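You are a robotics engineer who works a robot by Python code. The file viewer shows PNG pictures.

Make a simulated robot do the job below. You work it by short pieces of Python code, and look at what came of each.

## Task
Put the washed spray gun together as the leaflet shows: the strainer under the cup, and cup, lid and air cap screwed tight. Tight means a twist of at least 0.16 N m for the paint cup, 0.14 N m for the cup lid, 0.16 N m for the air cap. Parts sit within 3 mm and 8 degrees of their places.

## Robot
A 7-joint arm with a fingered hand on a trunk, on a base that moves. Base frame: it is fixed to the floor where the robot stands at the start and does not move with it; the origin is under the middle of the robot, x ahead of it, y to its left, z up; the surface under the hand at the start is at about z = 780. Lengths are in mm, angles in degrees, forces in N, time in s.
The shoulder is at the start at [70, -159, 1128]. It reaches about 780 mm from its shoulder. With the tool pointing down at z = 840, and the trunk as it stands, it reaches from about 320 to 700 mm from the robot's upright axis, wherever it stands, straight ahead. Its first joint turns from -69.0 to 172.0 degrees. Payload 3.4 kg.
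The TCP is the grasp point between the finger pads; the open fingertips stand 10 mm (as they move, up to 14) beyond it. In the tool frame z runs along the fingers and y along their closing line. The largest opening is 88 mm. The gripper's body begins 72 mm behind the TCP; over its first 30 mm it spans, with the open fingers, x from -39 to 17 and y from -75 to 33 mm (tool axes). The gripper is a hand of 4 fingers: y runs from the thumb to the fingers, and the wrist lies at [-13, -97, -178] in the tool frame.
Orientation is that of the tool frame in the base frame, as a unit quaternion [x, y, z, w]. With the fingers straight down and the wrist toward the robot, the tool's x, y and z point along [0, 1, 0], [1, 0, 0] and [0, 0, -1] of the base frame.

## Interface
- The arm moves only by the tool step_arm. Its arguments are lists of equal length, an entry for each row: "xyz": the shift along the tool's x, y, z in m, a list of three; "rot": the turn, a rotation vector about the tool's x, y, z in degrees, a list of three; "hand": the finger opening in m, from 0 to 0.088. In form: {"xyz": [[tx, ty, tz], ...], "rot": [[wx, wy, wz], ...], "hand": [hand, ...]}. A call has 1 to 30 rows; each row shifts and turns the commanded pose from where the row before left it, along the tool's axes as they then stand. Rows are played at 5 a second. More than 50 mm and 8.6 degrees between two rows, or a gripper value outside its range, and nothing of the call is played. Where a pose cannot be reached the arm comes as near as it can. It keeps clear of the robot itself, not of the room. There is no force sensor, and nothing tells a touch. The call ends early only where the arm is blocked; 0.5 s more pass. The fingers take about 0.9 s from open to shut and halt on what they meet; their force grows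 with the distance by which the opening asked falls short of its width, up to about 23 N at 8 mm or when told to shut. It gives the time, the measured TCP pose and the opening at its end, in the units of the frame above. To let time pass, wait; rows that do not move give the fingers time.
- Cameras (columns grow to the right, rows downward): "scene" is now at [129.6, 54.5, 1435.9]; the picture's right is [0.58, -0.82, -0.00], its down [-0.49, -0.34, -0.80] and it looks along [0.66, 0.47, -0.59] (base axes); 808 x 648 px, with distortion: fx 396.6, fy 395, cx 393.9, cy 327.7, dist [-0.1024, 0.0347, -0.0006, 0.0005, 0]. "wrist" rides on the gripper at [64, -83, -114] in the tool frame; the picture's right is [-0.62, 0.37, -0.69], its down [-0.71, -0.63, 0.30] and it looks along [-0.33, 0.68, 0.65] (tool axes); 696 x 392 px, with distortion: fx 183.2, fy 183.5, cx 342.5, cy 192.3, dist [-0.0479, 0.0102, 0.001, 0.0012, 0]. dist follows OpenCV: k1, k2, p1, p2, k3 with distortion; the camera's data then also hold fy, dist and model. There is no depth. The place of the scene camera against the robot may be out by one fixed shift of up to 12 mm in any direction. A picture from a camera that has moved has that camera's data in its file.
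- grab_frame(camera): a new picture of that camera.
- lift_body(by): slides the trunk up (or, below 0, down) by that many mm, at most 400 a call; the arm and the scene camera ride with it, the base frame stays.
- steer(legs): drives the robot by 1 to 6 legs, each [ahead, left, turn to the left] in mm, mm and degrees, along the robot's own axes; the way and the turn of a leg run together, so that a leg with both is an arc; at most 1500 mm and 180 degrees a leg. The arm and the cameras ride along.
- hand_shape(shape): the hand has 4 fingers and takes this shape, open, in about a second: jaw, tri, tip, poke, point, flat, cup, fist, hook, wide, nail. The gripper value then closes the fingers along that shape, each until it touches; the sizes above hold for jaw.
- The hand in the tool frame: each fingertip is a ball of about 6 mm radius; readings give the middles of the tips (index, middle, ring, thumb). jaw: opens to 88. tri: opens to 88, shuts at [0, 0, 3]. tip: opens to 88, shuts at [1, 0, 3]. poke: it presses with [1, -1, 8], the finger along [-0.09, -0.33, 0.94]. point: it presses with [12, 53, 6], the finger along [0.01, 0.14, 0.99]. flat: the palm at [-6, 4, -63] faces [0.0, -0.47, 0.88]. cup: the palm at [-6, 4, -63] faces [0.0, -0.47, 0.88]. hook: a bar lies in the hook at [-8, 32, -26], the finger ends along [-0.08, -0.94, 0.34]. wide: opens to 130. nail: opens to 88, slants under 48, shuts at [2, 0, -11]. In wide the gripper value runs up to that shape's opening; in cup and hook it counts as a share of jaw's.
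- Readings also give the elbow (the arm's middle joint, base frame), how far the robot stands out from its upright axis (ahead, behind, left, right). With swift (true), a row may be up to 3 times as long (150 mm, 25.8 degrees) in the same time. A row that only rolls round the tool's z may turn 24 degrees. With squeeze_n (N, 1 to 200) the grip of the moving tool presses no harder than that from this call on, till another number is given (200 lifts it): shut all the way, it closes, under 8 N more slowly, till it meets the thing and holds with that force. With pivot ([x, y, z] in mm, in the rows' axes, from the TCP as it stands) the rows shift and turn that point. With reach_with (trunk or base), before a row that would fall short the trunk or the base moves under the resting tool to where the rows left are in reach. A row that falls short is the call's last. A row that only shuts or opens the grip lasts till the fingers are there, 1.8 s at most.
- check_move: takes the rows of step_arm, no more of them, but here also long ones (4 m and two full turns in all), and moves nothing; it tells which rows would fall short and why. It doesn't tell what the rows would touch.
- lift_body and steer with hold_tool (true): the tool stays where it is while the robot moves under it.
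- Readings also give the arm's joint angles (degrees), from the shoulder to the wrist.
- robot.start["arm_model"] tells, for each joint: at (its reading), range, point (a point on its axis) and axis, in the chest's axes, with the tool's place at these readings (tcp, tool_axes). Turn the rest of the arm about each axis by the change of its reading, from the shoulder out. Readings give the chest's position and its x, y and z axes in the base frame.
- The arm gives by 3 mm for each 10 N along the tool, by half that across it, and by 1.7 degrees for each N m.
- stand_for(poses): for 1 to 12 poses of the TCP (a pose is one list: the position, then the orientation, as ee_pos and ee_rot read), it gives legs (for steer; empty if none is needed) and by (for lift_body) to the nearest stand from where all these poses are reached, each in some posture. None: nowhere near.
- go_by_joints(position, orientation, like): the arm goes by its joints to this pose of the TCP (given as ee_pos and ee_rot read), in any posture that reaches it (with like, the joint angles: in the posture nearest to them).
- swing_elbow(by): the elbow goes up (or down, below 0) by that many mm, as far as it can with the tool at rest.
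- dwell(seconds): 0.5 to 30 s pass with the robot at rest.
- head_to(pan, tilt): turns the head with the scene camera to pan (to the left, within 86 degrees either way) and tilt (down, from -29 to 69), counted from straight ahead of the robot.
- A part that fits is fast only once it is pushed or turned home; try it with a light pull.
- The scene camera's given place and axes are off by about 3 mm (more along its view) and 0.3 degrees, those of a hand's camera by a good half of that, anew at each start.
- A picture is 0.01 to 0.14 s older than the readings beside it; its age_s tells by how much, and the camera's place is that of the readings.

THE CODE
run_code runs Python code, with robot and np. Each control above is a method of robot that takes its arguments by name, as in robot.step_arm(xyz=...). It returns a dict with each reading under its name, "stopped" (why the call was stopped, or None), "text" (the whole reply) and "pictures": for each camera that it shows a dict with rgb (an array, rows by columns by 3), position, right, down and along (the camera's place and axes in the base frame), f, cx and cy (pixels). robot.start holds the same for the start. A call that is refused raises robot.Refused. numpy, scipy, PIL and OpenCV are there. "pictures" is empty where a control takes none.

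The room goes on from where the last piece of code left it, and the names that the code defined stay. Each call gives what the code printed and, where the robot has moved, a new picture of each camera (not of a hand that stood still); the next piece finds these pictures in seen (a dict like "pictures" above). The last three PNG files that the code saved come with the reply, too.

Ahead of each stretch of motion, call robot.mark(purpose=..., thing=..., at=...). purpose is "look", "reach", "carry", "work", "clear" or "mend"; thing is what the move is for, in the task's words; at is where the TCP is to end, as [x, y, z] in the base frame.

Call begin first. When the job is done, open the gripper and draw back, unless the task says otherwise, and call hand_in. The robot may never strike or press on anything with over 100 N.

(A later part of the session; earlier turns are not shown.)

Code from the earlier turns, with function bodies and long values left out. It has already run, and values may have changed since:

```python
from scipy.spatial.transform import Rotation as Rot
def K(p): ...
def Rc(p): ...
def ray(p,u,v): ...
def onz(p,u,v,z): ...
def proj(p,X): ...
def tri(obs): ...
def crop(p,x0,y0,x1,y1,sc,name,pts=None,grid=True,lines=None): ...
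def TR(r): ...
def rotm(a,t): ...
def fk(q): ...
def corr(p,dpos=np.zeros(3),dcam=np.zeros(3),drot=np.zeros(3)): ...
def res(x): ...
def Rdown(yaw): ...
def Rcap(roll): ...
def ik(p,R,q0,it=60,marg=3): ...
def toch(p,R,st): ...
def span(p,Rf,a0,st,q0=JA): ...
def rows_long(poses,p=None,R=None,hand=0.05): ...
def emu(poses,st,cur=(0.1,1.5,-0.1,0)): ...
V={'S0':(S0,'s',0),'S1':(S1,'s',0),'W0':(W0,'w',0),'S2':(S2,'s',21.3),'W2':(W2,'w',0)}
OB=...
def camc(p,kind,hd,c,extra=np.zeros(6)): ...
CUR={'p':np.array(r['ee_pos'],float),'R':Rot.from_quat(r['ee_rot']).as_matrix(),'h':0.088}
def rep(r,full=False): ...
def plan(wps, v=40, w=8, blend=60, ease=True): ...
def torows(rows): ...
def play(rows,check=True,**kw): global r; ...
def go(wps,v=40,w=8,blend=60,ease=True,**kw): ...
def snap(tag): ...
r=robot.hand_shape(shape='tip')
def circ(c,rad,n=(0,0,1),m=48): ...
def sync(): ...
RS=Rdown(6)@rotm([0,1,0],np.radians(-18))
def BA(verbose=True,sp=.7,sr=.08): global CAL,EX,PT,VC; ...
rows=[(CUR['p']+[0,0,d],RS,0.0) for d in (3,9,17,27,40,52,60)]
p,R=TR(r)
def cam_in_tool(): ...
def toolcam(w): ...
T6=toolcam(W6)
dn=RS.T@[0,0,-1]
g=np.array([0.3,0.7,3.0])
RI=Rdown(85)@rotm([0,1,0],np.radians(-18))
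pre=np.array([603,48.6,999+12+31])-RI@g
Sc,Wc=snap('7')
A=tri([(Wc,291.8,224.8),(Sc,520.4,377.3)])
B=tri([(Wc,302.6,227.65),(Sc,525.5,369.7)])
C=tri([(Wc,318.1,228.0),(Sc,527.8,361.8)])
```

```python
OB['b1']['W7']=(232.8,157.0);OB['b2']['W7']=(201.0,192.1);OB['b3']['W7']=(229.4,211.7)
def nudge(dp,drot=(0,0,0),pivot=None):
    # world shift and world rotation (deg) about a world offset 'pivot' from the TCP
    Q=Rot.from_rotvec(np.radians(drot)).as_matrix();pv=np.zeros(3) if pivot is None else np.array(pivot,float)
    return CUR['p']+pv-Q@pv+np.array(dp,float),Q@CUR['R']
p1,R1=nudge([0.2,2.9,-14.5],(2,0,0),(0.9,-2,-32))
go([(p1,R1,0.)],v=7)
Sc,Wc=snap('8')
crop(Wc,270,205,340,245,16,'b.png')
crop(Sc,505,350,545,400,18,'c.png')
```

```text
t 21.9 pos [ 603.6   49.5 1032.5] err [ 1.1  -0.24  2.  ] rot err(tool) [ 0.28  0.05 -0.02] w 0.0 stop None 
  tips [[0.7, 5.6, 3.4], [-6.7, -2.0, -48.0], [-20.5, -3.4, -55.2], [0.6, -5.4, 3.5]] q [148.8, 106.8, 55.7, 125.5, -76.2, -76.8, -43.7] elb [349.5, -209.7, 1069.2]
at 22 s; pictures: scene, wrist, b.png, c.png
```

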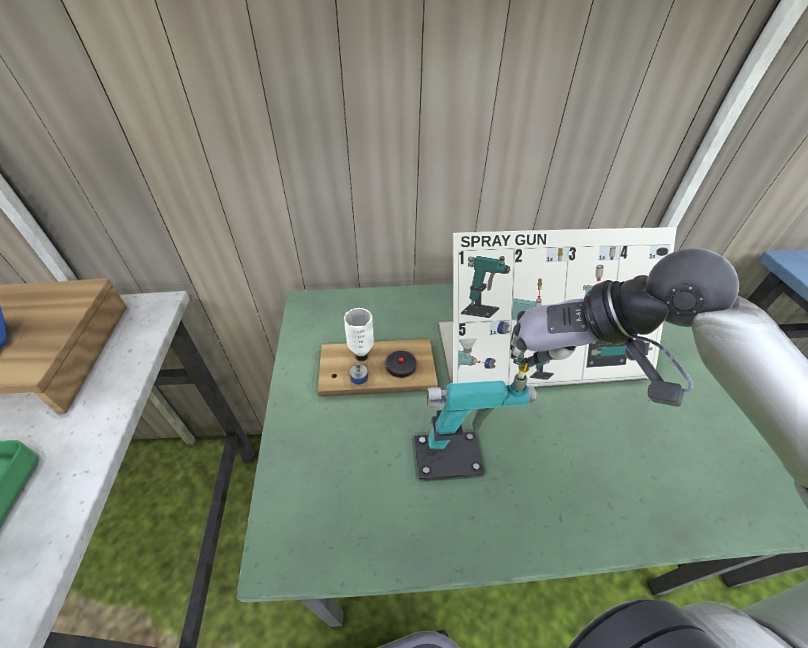

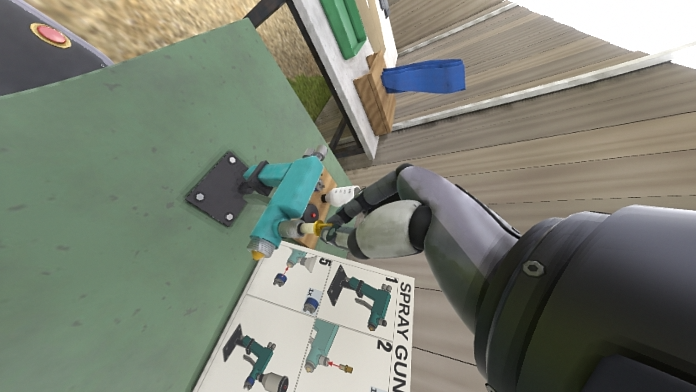

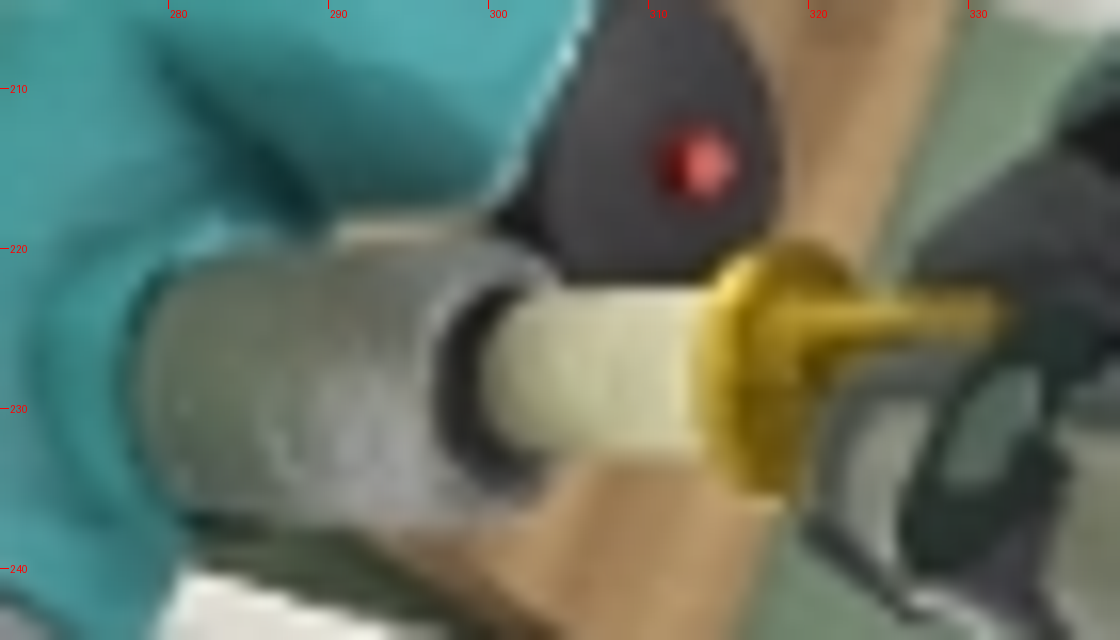

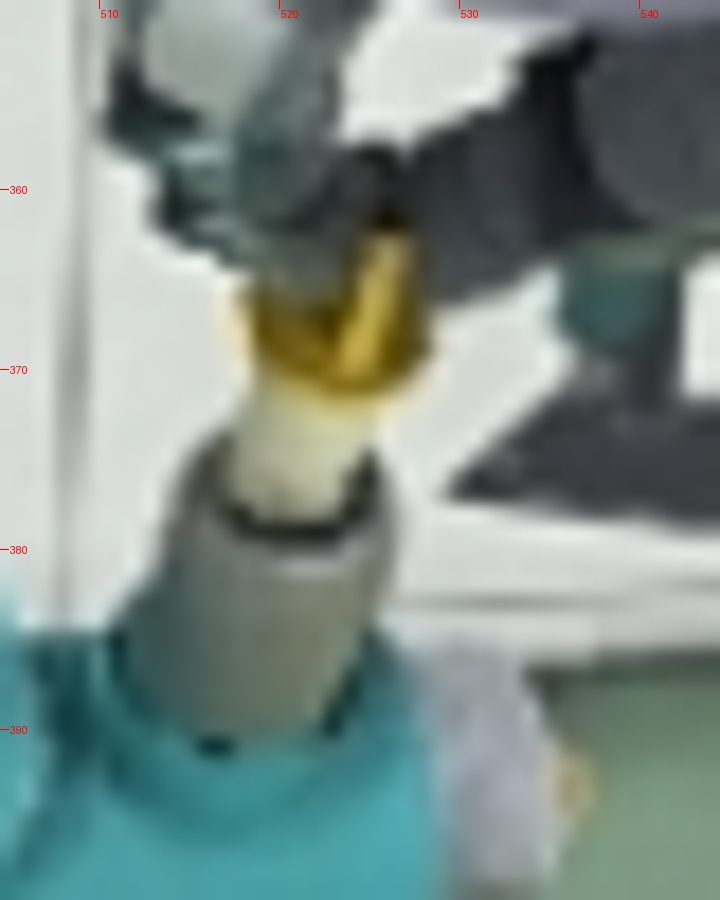

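```python
robot.mark(purpose='carry',thing='strainer',at=[603.7,49,1013])
p1,R1=nudge([0.1,-0.4,-19.5])
go([(p1,R1,0.)],v=4.5)
Sc,Wc=snap('9')
crop(Wc,275,205,345,245,16,'b.png')
crop(Sc,500,355,545,405,18,'c.png')
```

```text
t 23.5 pos [ 602.2   49.1 1012.5] err [-0.4  -0.24  1.5 ] rot err(tool) [ 0.16  0.06 -0.  ] w 0.9 stop None 
  tips [[2.6, 5.6, 3.0], [-6.7, -2.0, -48.0], [-20.5, -3.4, -55.2], [0.9, -4.6, 2.7]] q [147.2, 109.0, 54.4, 126.6, -78.2, -75.2, -45.0] elb [341.9, -213.4, 1061.6]
at 23 s; pictures: scene, wrist, b.png, c.png
```

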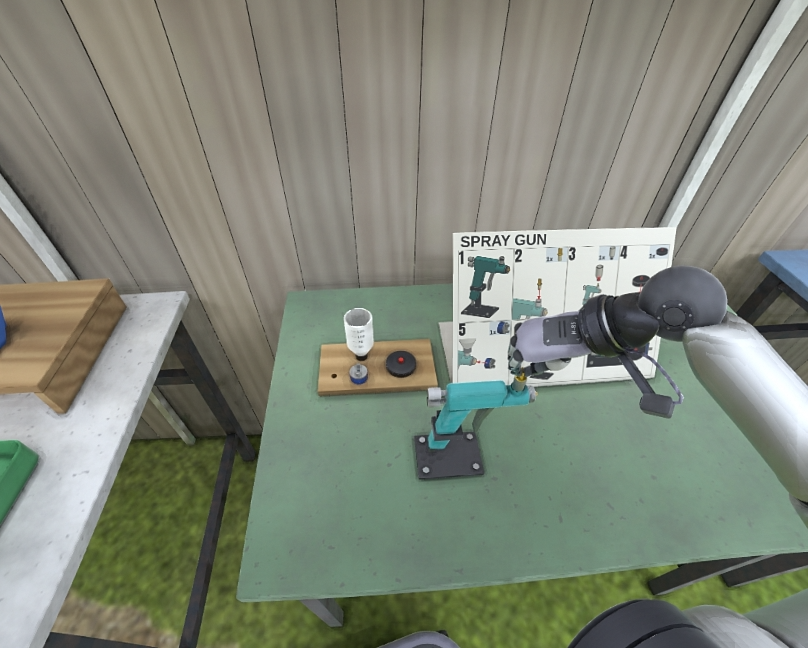

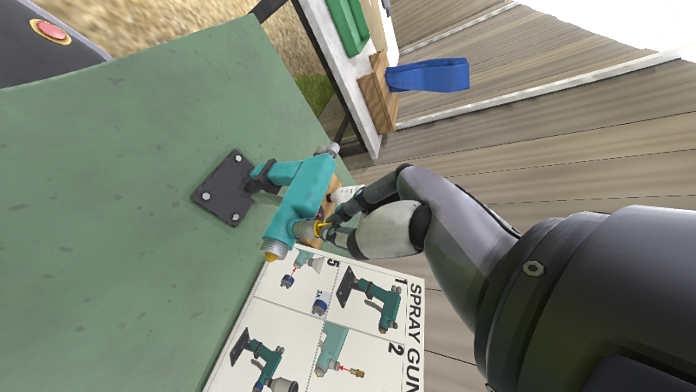

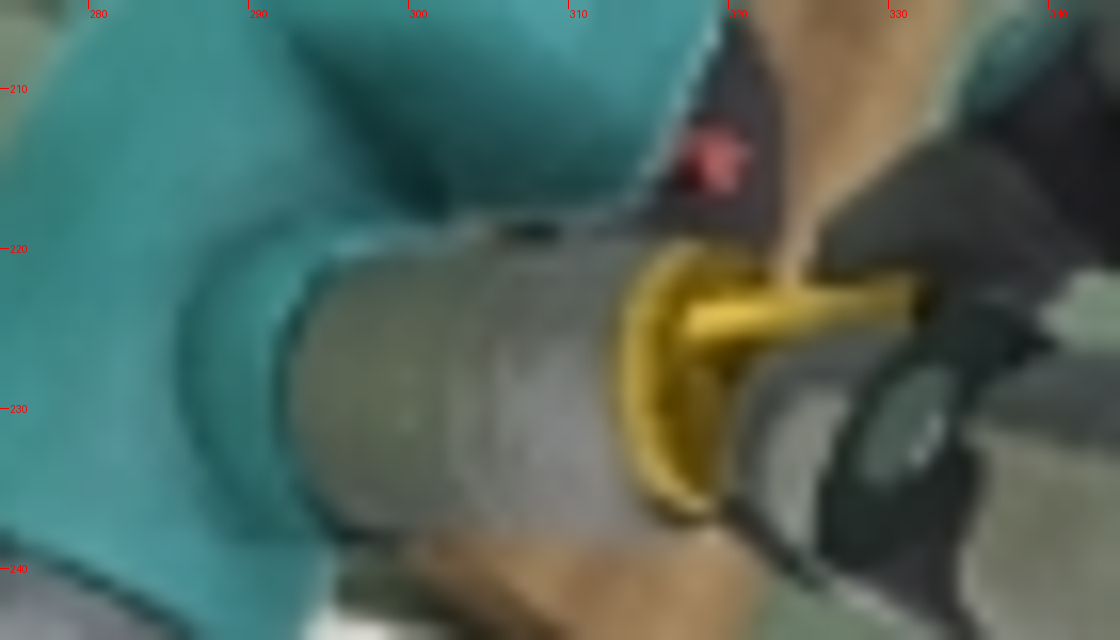

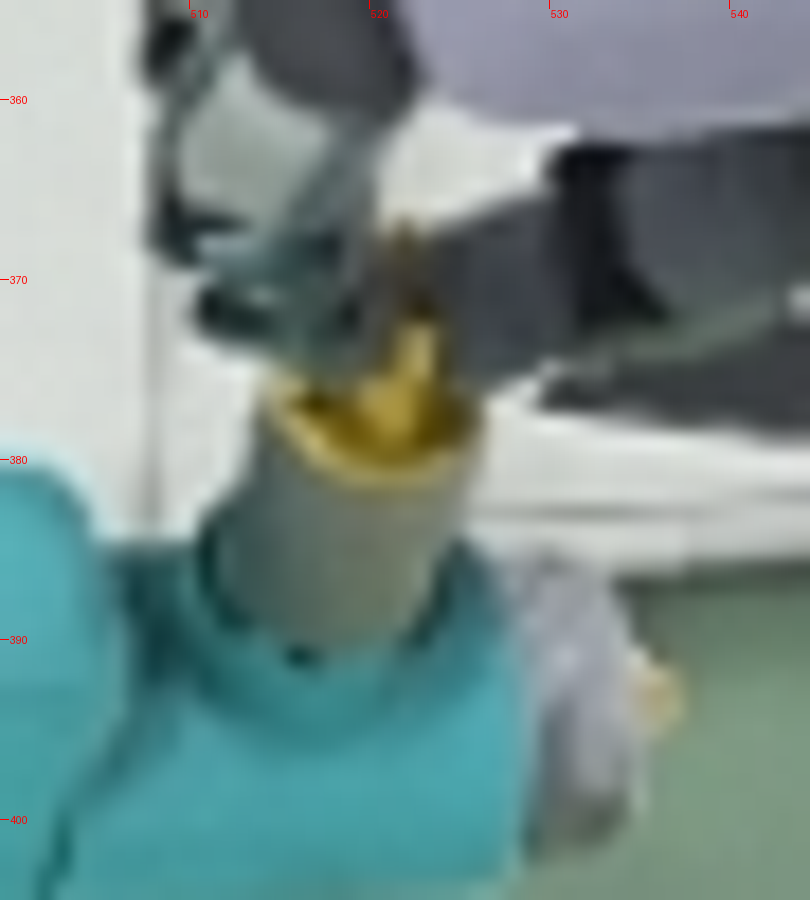

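```python
robot.mark(purpose='clear',thing='strainer',at=[620,80,1085])
p0_,R0_=CUR['p'].copy(),CUR['R'].copy()
rows=[(p0_,R0_,.016)]
CUR['h']=.016
rows+=plan([(p0_+[0,0,35],R0_,.03),(np.array([625,90,1085.]),Rdown(78)@rotm([0,1,0],np.radians(-10)),.06)],v=25,w=6,blend=30)
play(rows)
robot.mark(purpose='reach',thing='paint cup',at=[797,296,890])
r=robot.hand_shape(shape='tri');CUR['h']=.088;print(r['text'])
Sc,Wc=snap('10')
q=proj(Wc,PT['inlet'])[0].astype(int);print(q)
crop(Wc,q[0]-40,q[1]-35,q[0]+40,q[1]+35,12,'b.png',pts=[PT['inlet']])
crop(Sc,500,355,545,405,18,'c.png')
```

```text
t 26.3 pos [ 624.7   88.  1086.4] err [-0.3 -2.   1.4] rot err(tool) [-0.49  0.01 -0.2 ] w 61.5 stop None 
  tips [[-0.9, 36.8, 2.6], [-7.3, -4.1, -40.7], [-21.4, -5.8, -47.4], [-0.1, -36.8, 3.0]] q [149.6, 86.4, 55.4, 115.2, -67.2, -73.6, -29.5] elb [396.8, -195.5, 1154.1]
t: 27.2
ee_pos: [624.8, 88.2, 1086.4]
ee_rot: [0.101, 0.991, -0.005, 0.087]
gripper_width: 81.3
shape: tri
fingertips: [[6.9, 49.4, 2.9], [-7.2, 44.3, 3.8], [-21.4, -5.8, -47.4], [0.5, -49.9, 0.9]]
joint angles: [149.5, 86.4, 55.4, 115.3, -67.2, -73.5, -29.5]
elbow: [396.8, -195.5, 1154.1]
trunk travel left (down, up): [-750.0, 90.0]
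robot x, y, heading: [138.5, 170.4, 21.3]
stands out: [464.0, 258.0, 264.0, 502.0]
chest position: [141.4, 169.8, 1125.9]
chest axes: [[0.9308, 0.3655, -0.0001], [-0.3655, 0.9308, 0.0017], [0.0007, -0.0016, 1.0]]
head pan, tilt: [-18.9, 46.0]
[231 260]
at 27 s; pictures: scene, wrist, b.png, c.png
```

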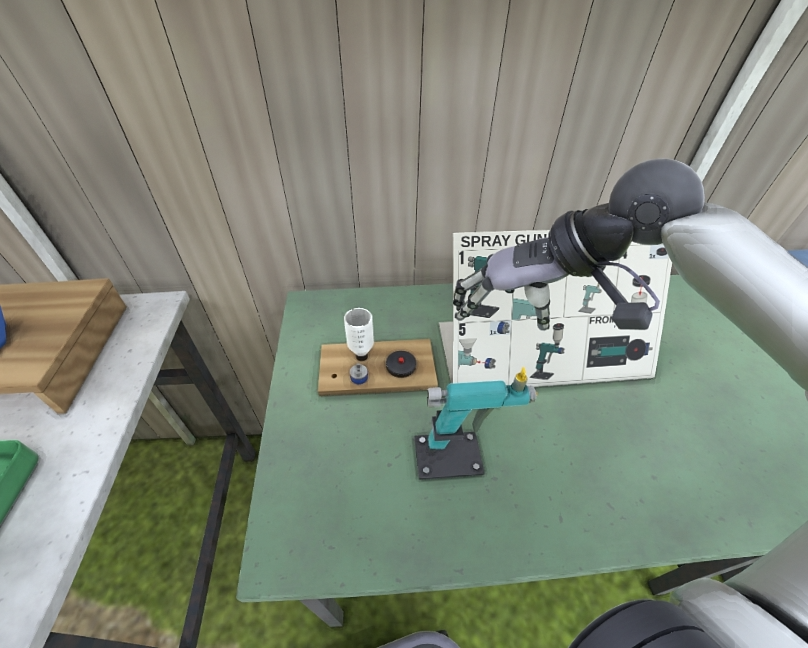

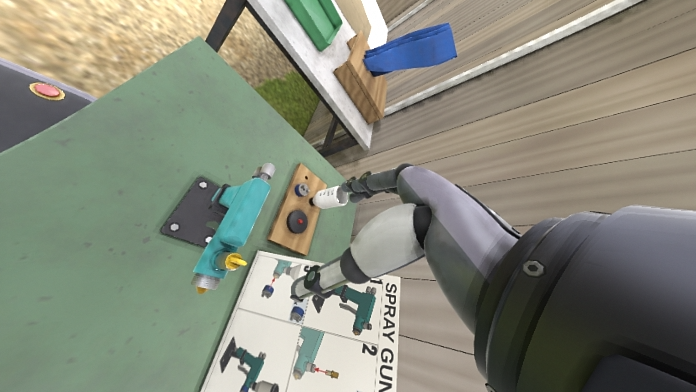

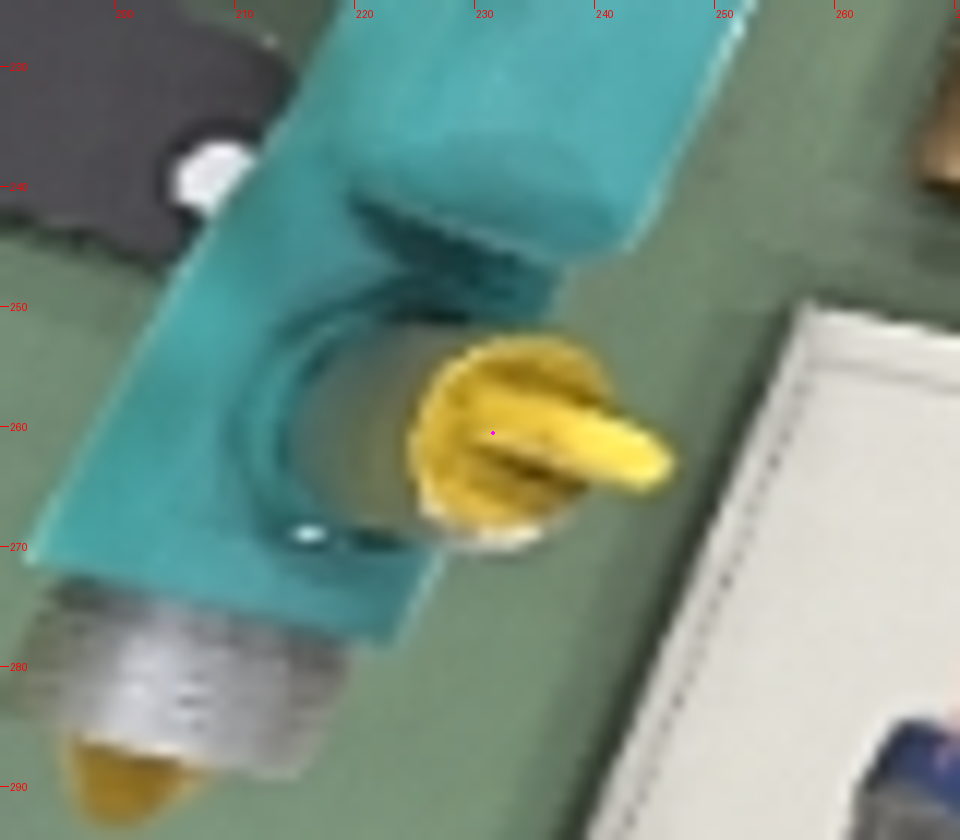

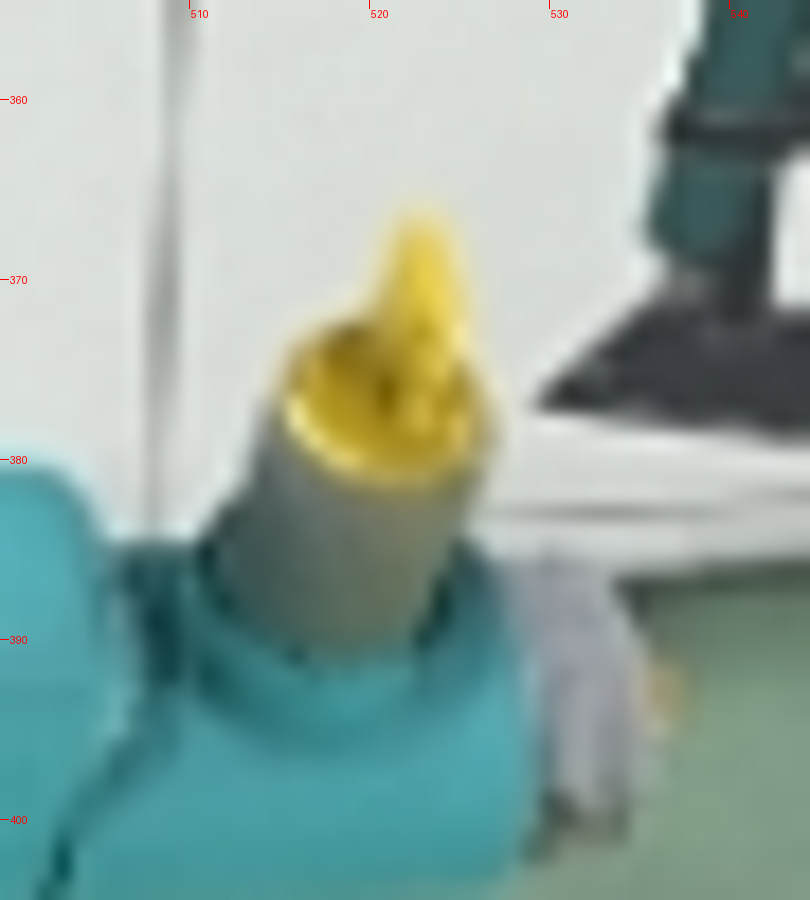

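```python
sync()
robot.mark(purpose='reach',thing='paint cup',at=[797,296,897])
go([((785,285,1040),Rdown(52),.085),((797,295.7,928),Rdown(50),.08)],v=40,blend=80)
Sc,Wc=snap('11')
V['W10']=(W10,'w',0)
p,R=TR(r)
cr=PT['cuprim']
crop(Wc,240,170,390,320,7,'a.png',lines=[circ(cr,26),circ(cr-[0,0,65],26),circ([cr[0],cr[1],797.5],11)],pts=np.r_[np.array(r['fingertips'])@R.T+p,[PT['captop'],PT['lidknob']]])
crop(Sc,315,270,405,390,8,'b.png',lines=[circ(cr,26),circ(cr-[0,0,65],26)],pts=np.array(r['fingertips'])@R.T+p)
```

```text
t 30.9 pos [797.9 295.1 928.7] err [ 0.9 -0.6  0.7] rot err(tool) [ 0.04  0.11 -0.12] w 78.0 stop None 
  tips [[7.4, 45.3, 3.9], [-7.9, 46.9, 3.3], [-21.4, -5.8, -47.4], [0.5, -46.8, 2.0]] q [108.9, 30.4, 50.1, 67.1, -58.9, -33.6, -4.5] elb [537.8, 25.3, 1193.5]
at 31 s; pictures: scene, wrist, a.png, b.png
```

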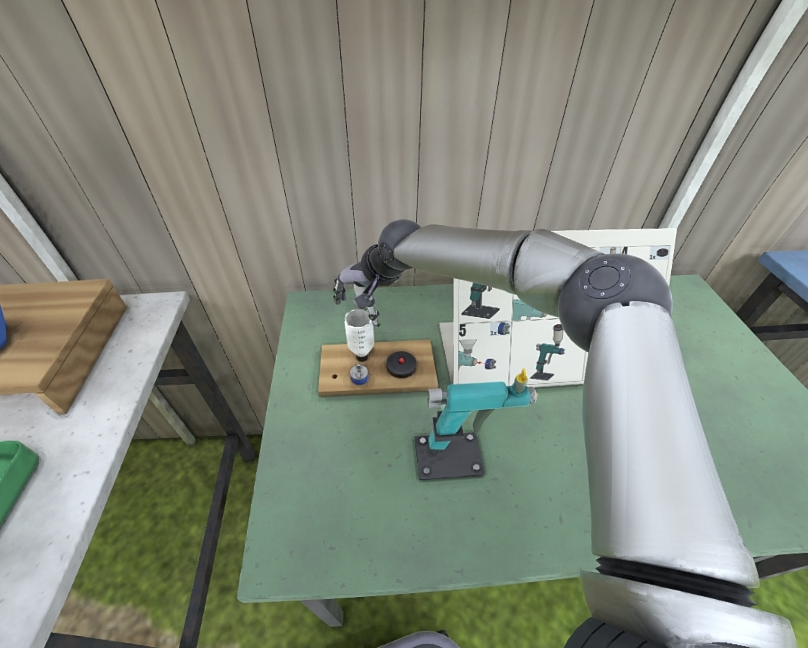

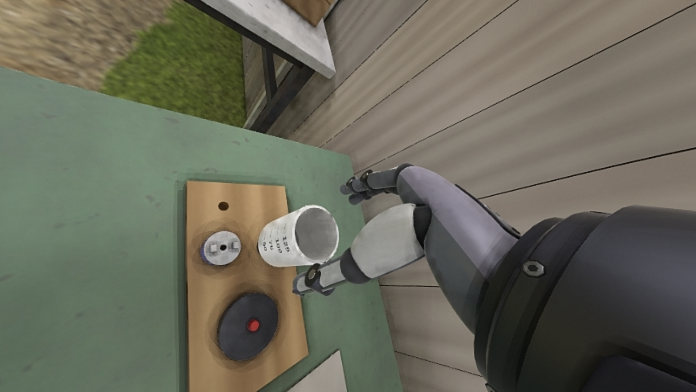

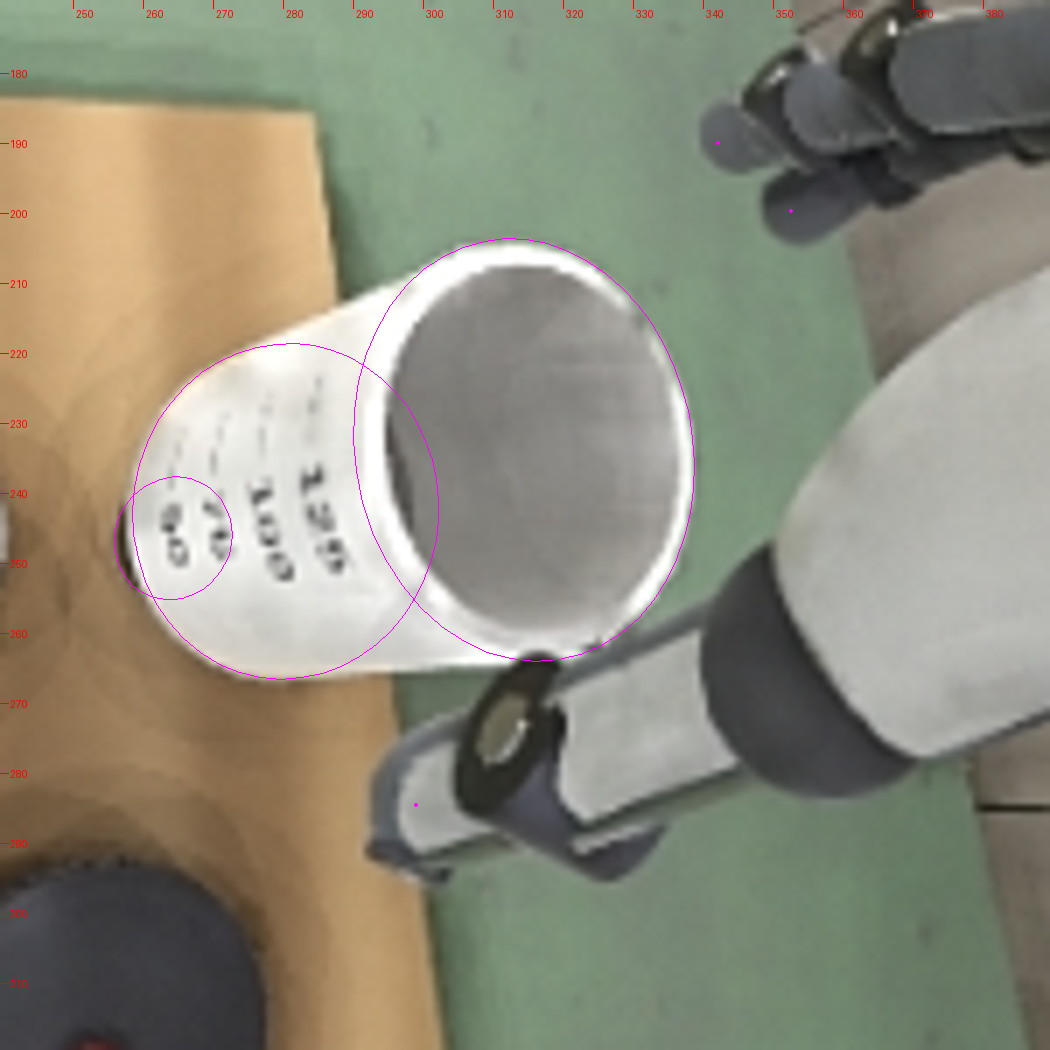

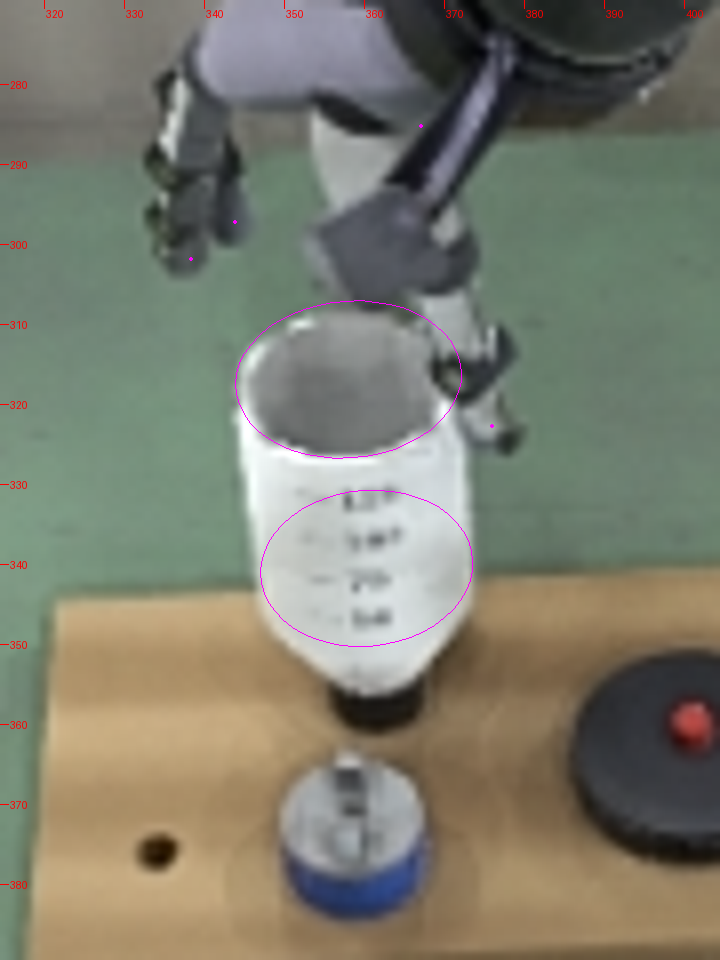

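```python
sync()
tgt=np.array([796.8,295.7,897.])
rows=plan([(tgt,Rdown(50),.064)],v=14)+[(tgt,Rdown(50),0.0)]
play(rows,squeeze_n=12)
Sc,Wc=snap('12')
p,R=TR(r)
crop(Wc,240,170,390,320,7,'a.png',lines=[circ(cr,26),circ(cr-[0,0,65],26),circ([cr[0],cr[1],797.5],11)],pts=np.r_[np.array(r['fingertips'])@R.T+p])
crop(Sc,315,270,405,390,8,'b.png',lines=[circ(cr,26),circ(cr-[0,0,65],26)],pts=np.array(r['fingertips'])@R.T+p)
```

```text
t 33.4 pos [794.8 296.4 895.3] err [-2.   0.7 -1.7] rot err(tool) [-0.03  0.25 -0.12] w 45.8 stop None 
  tips [[7.4, 27.9, 2.8], [-8.6, 29.1, 2.4], [-20.9, -6.1, -48.2], [-0.8, -30.2, 2.6]] q [105.2, 29.9, 50.2, 66.6, -60.8, -30.5, -3.8] elb [538.1, 29.5, 1175.1]
at 33 s; pictures: scene, wrist, a.png, b.png
```

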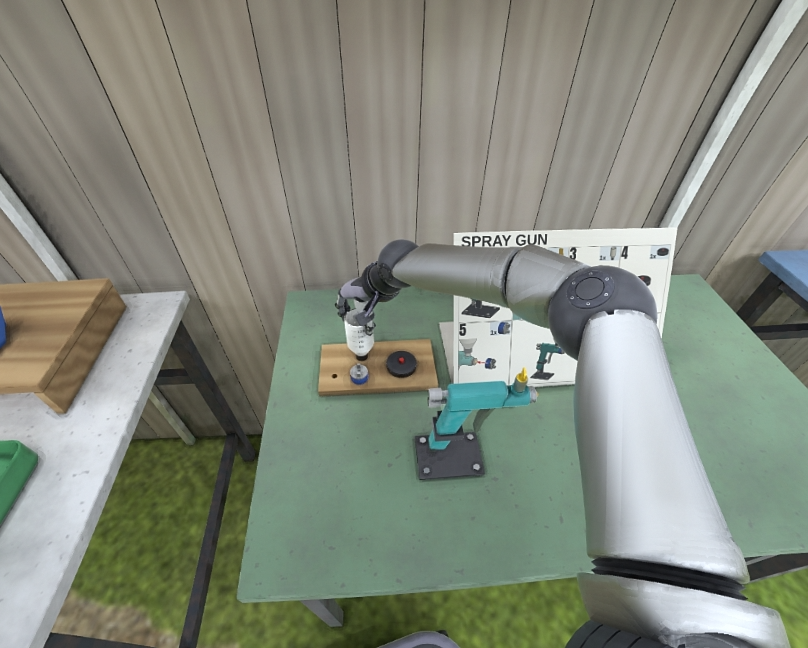

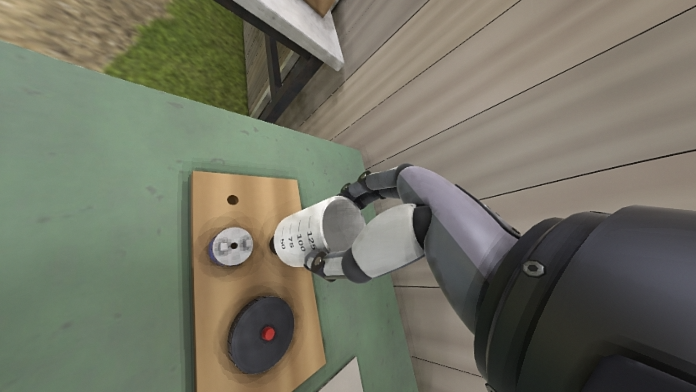

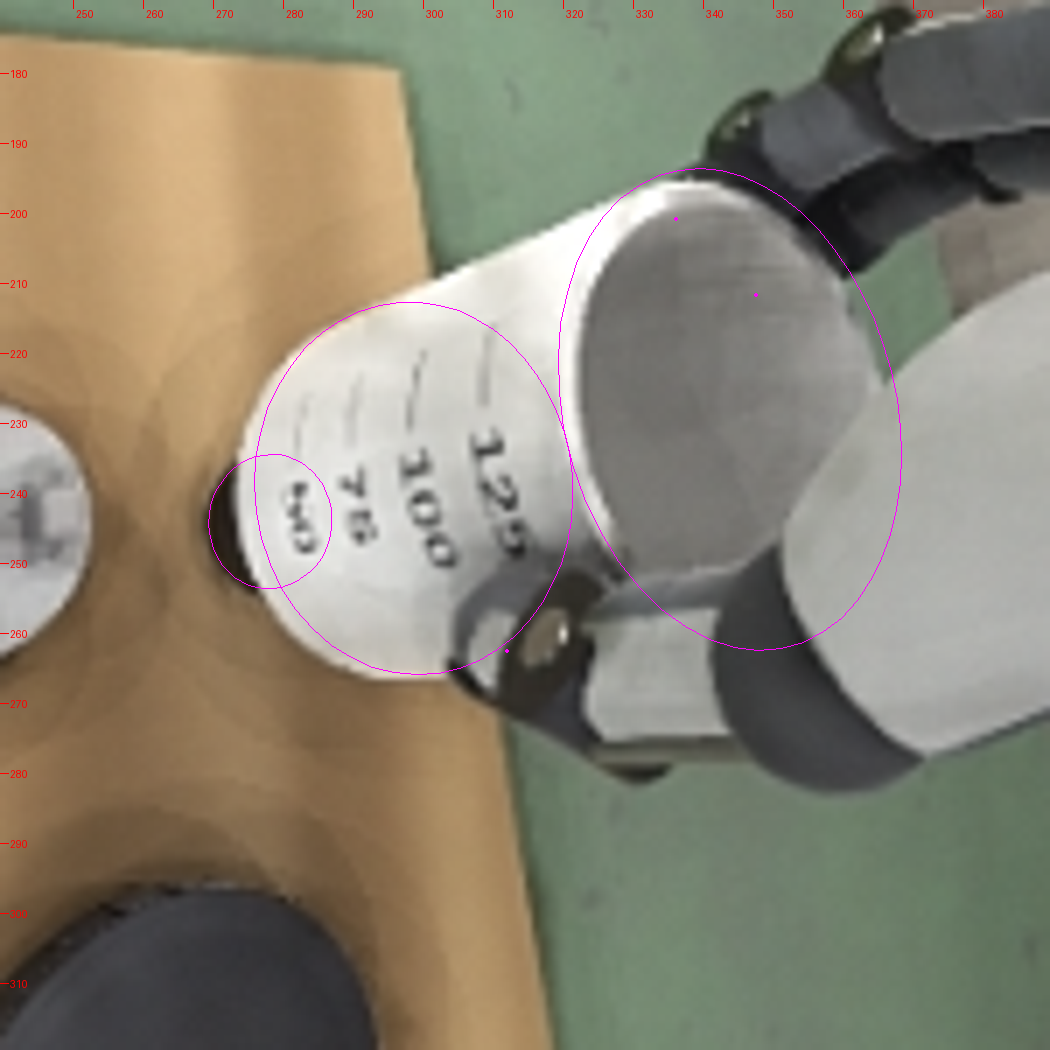

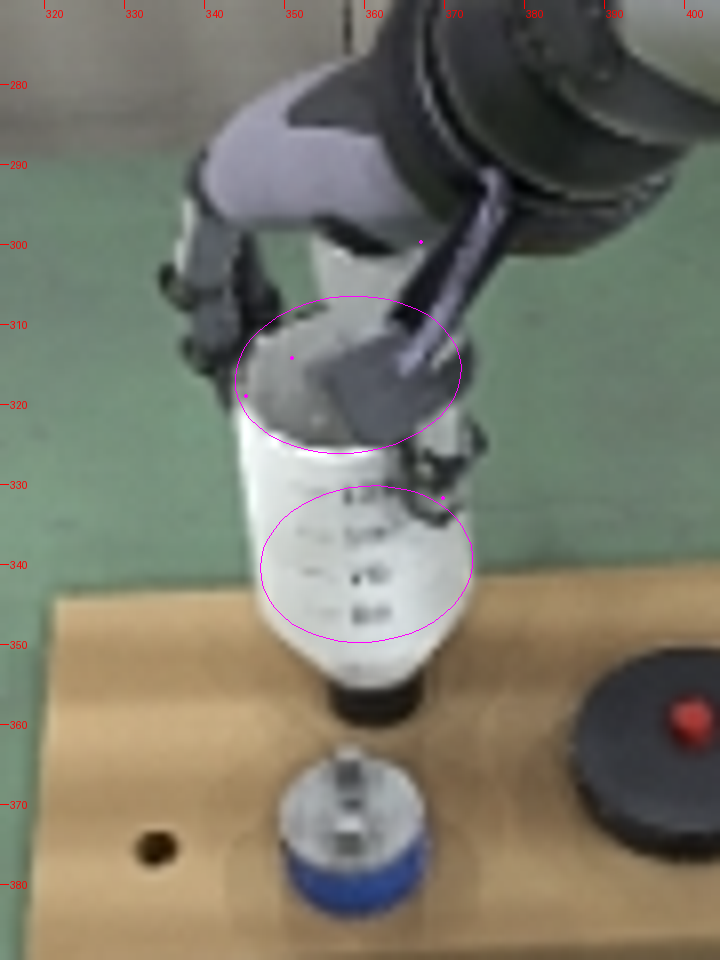

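```python
robot.mark(purpose='carry',thing='paint cup',at=[603,49,1095])
rows=[(CUR['p']+[0,0,d],CUR['R'],0.0) for d in (3,9,18,30,46,62,72)]
play(rows)
Sc,Wc=snap('13')
p,R=TR(r)
crop(Wc,230,170,390,320,7,'a.png')
crop(Sc,315,250,405,390,8,'b.png')
```

```text
t 35.3 pos [796.8 296.3 969.3] err [0.  0.6 0.3] rot err(tool) [ 0.04  0.11 -0.12] w 43.8 stop None 
  tips [[7.4, 27.6, 3.9], [-7.3, 29.0, 2.3], [-21.0, -3.7, -54.5], [-0.8, -30.2, 2.6]] q [113.3, 30.6, 50.9, 67.5, -57.7, -38.1, -4.3] elb [534.4, 23.4, 1209.5]
at 35 s; pictures: scene, wrist, a.png, b.png
```

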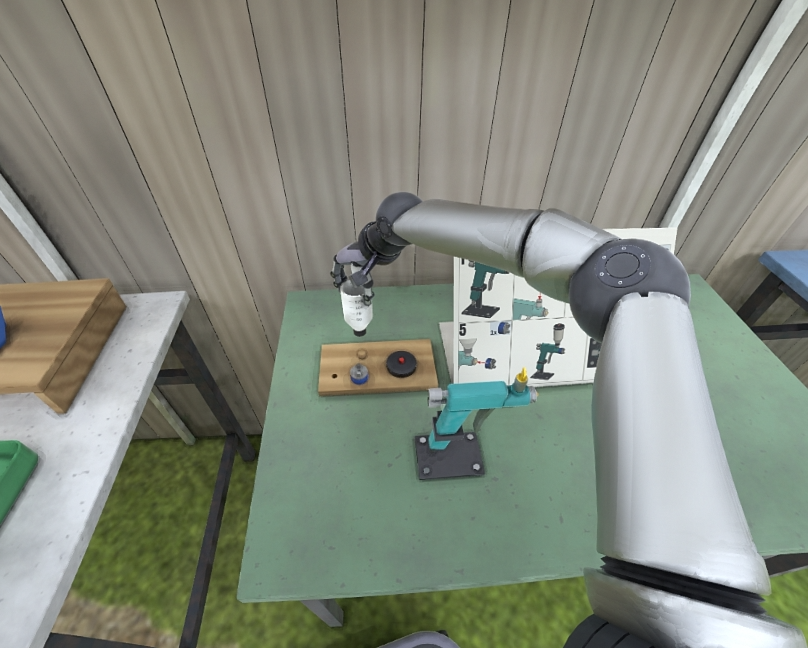

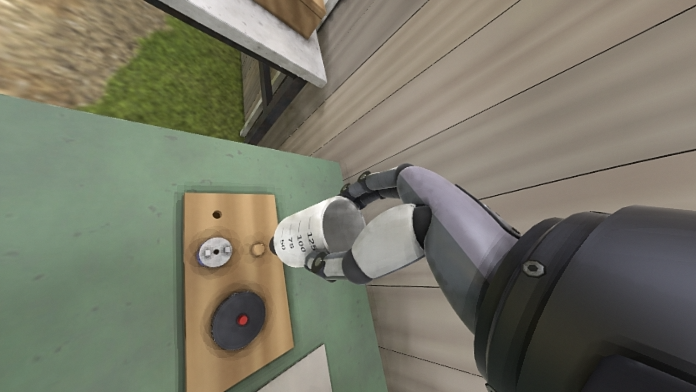

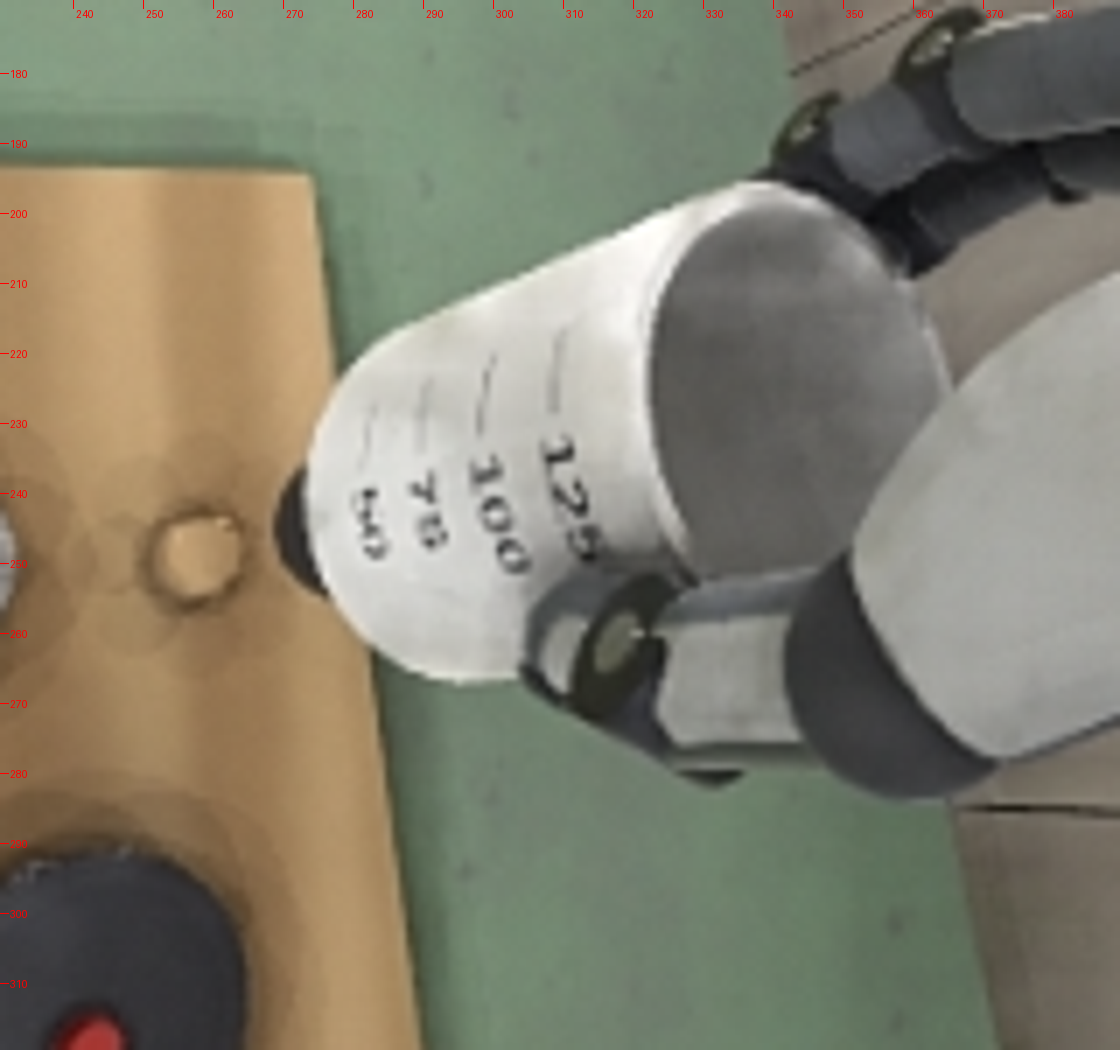

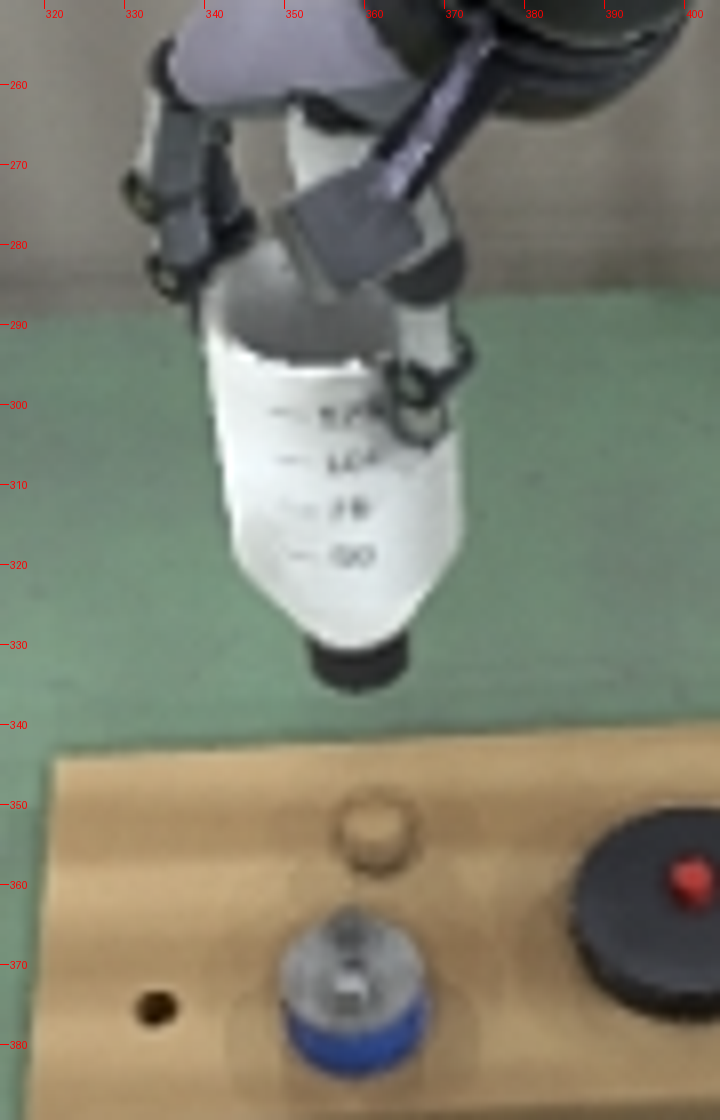

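```python
sync()
INL=np.array([603.5,48.8,998.5])
wps=[((770,285,1125),Rdown(68),0.),((622,72,1160),Rdown(128),0.),((603.5,48.8,1121),Rdown(140),0.)]
rows=plan(wps,v=35,w=8,blend=70);print(len(rows))
c=robot.check_move(**rows_long([(a,b) for a,b,h in wps]+[((603.5,48.8,1085),Rdown(y)) for y in range(140,-41,-15)],hand=0.));print(c['text'])
play(rows)
Sc,Wc=snap('14')
p,R=TR(r)
crop(Wc,230,170,390,320,7,'a.png',pts=[INL])
crop(Sc,490,280,590,410,8,'b.png',pts=[INL])
```

```text
15
every row is in reach
fingertips at the last pose, as now bent (base frame): [[629.0, 37.0, 1080.0], [621.0, 26.0, 1081.0], [586.0, 36.0, 1139.0], [580.0, 69.0, 1081.0]]
t 39.5 pos [ 602.3   50.3 1119.9] err [-1.2  1.5 -1.1] rot err(tool) [ 0.05 -0.1  -0.05] w 43.8 stop None 
  tips [[7.4, 27.6, 3.9], [-7.3, 29.0, 2.3], [-21.0, -3.7, -54.5], [-0.3, -29.7, 1.7]] q [128.4, 69.5, 72.3, 86.3, -38.7, -112.2, -87.5] elb [452.0, -146.0, 1199.2]
at 39 s; pictures: scene, wrist, a.png, b.png
```

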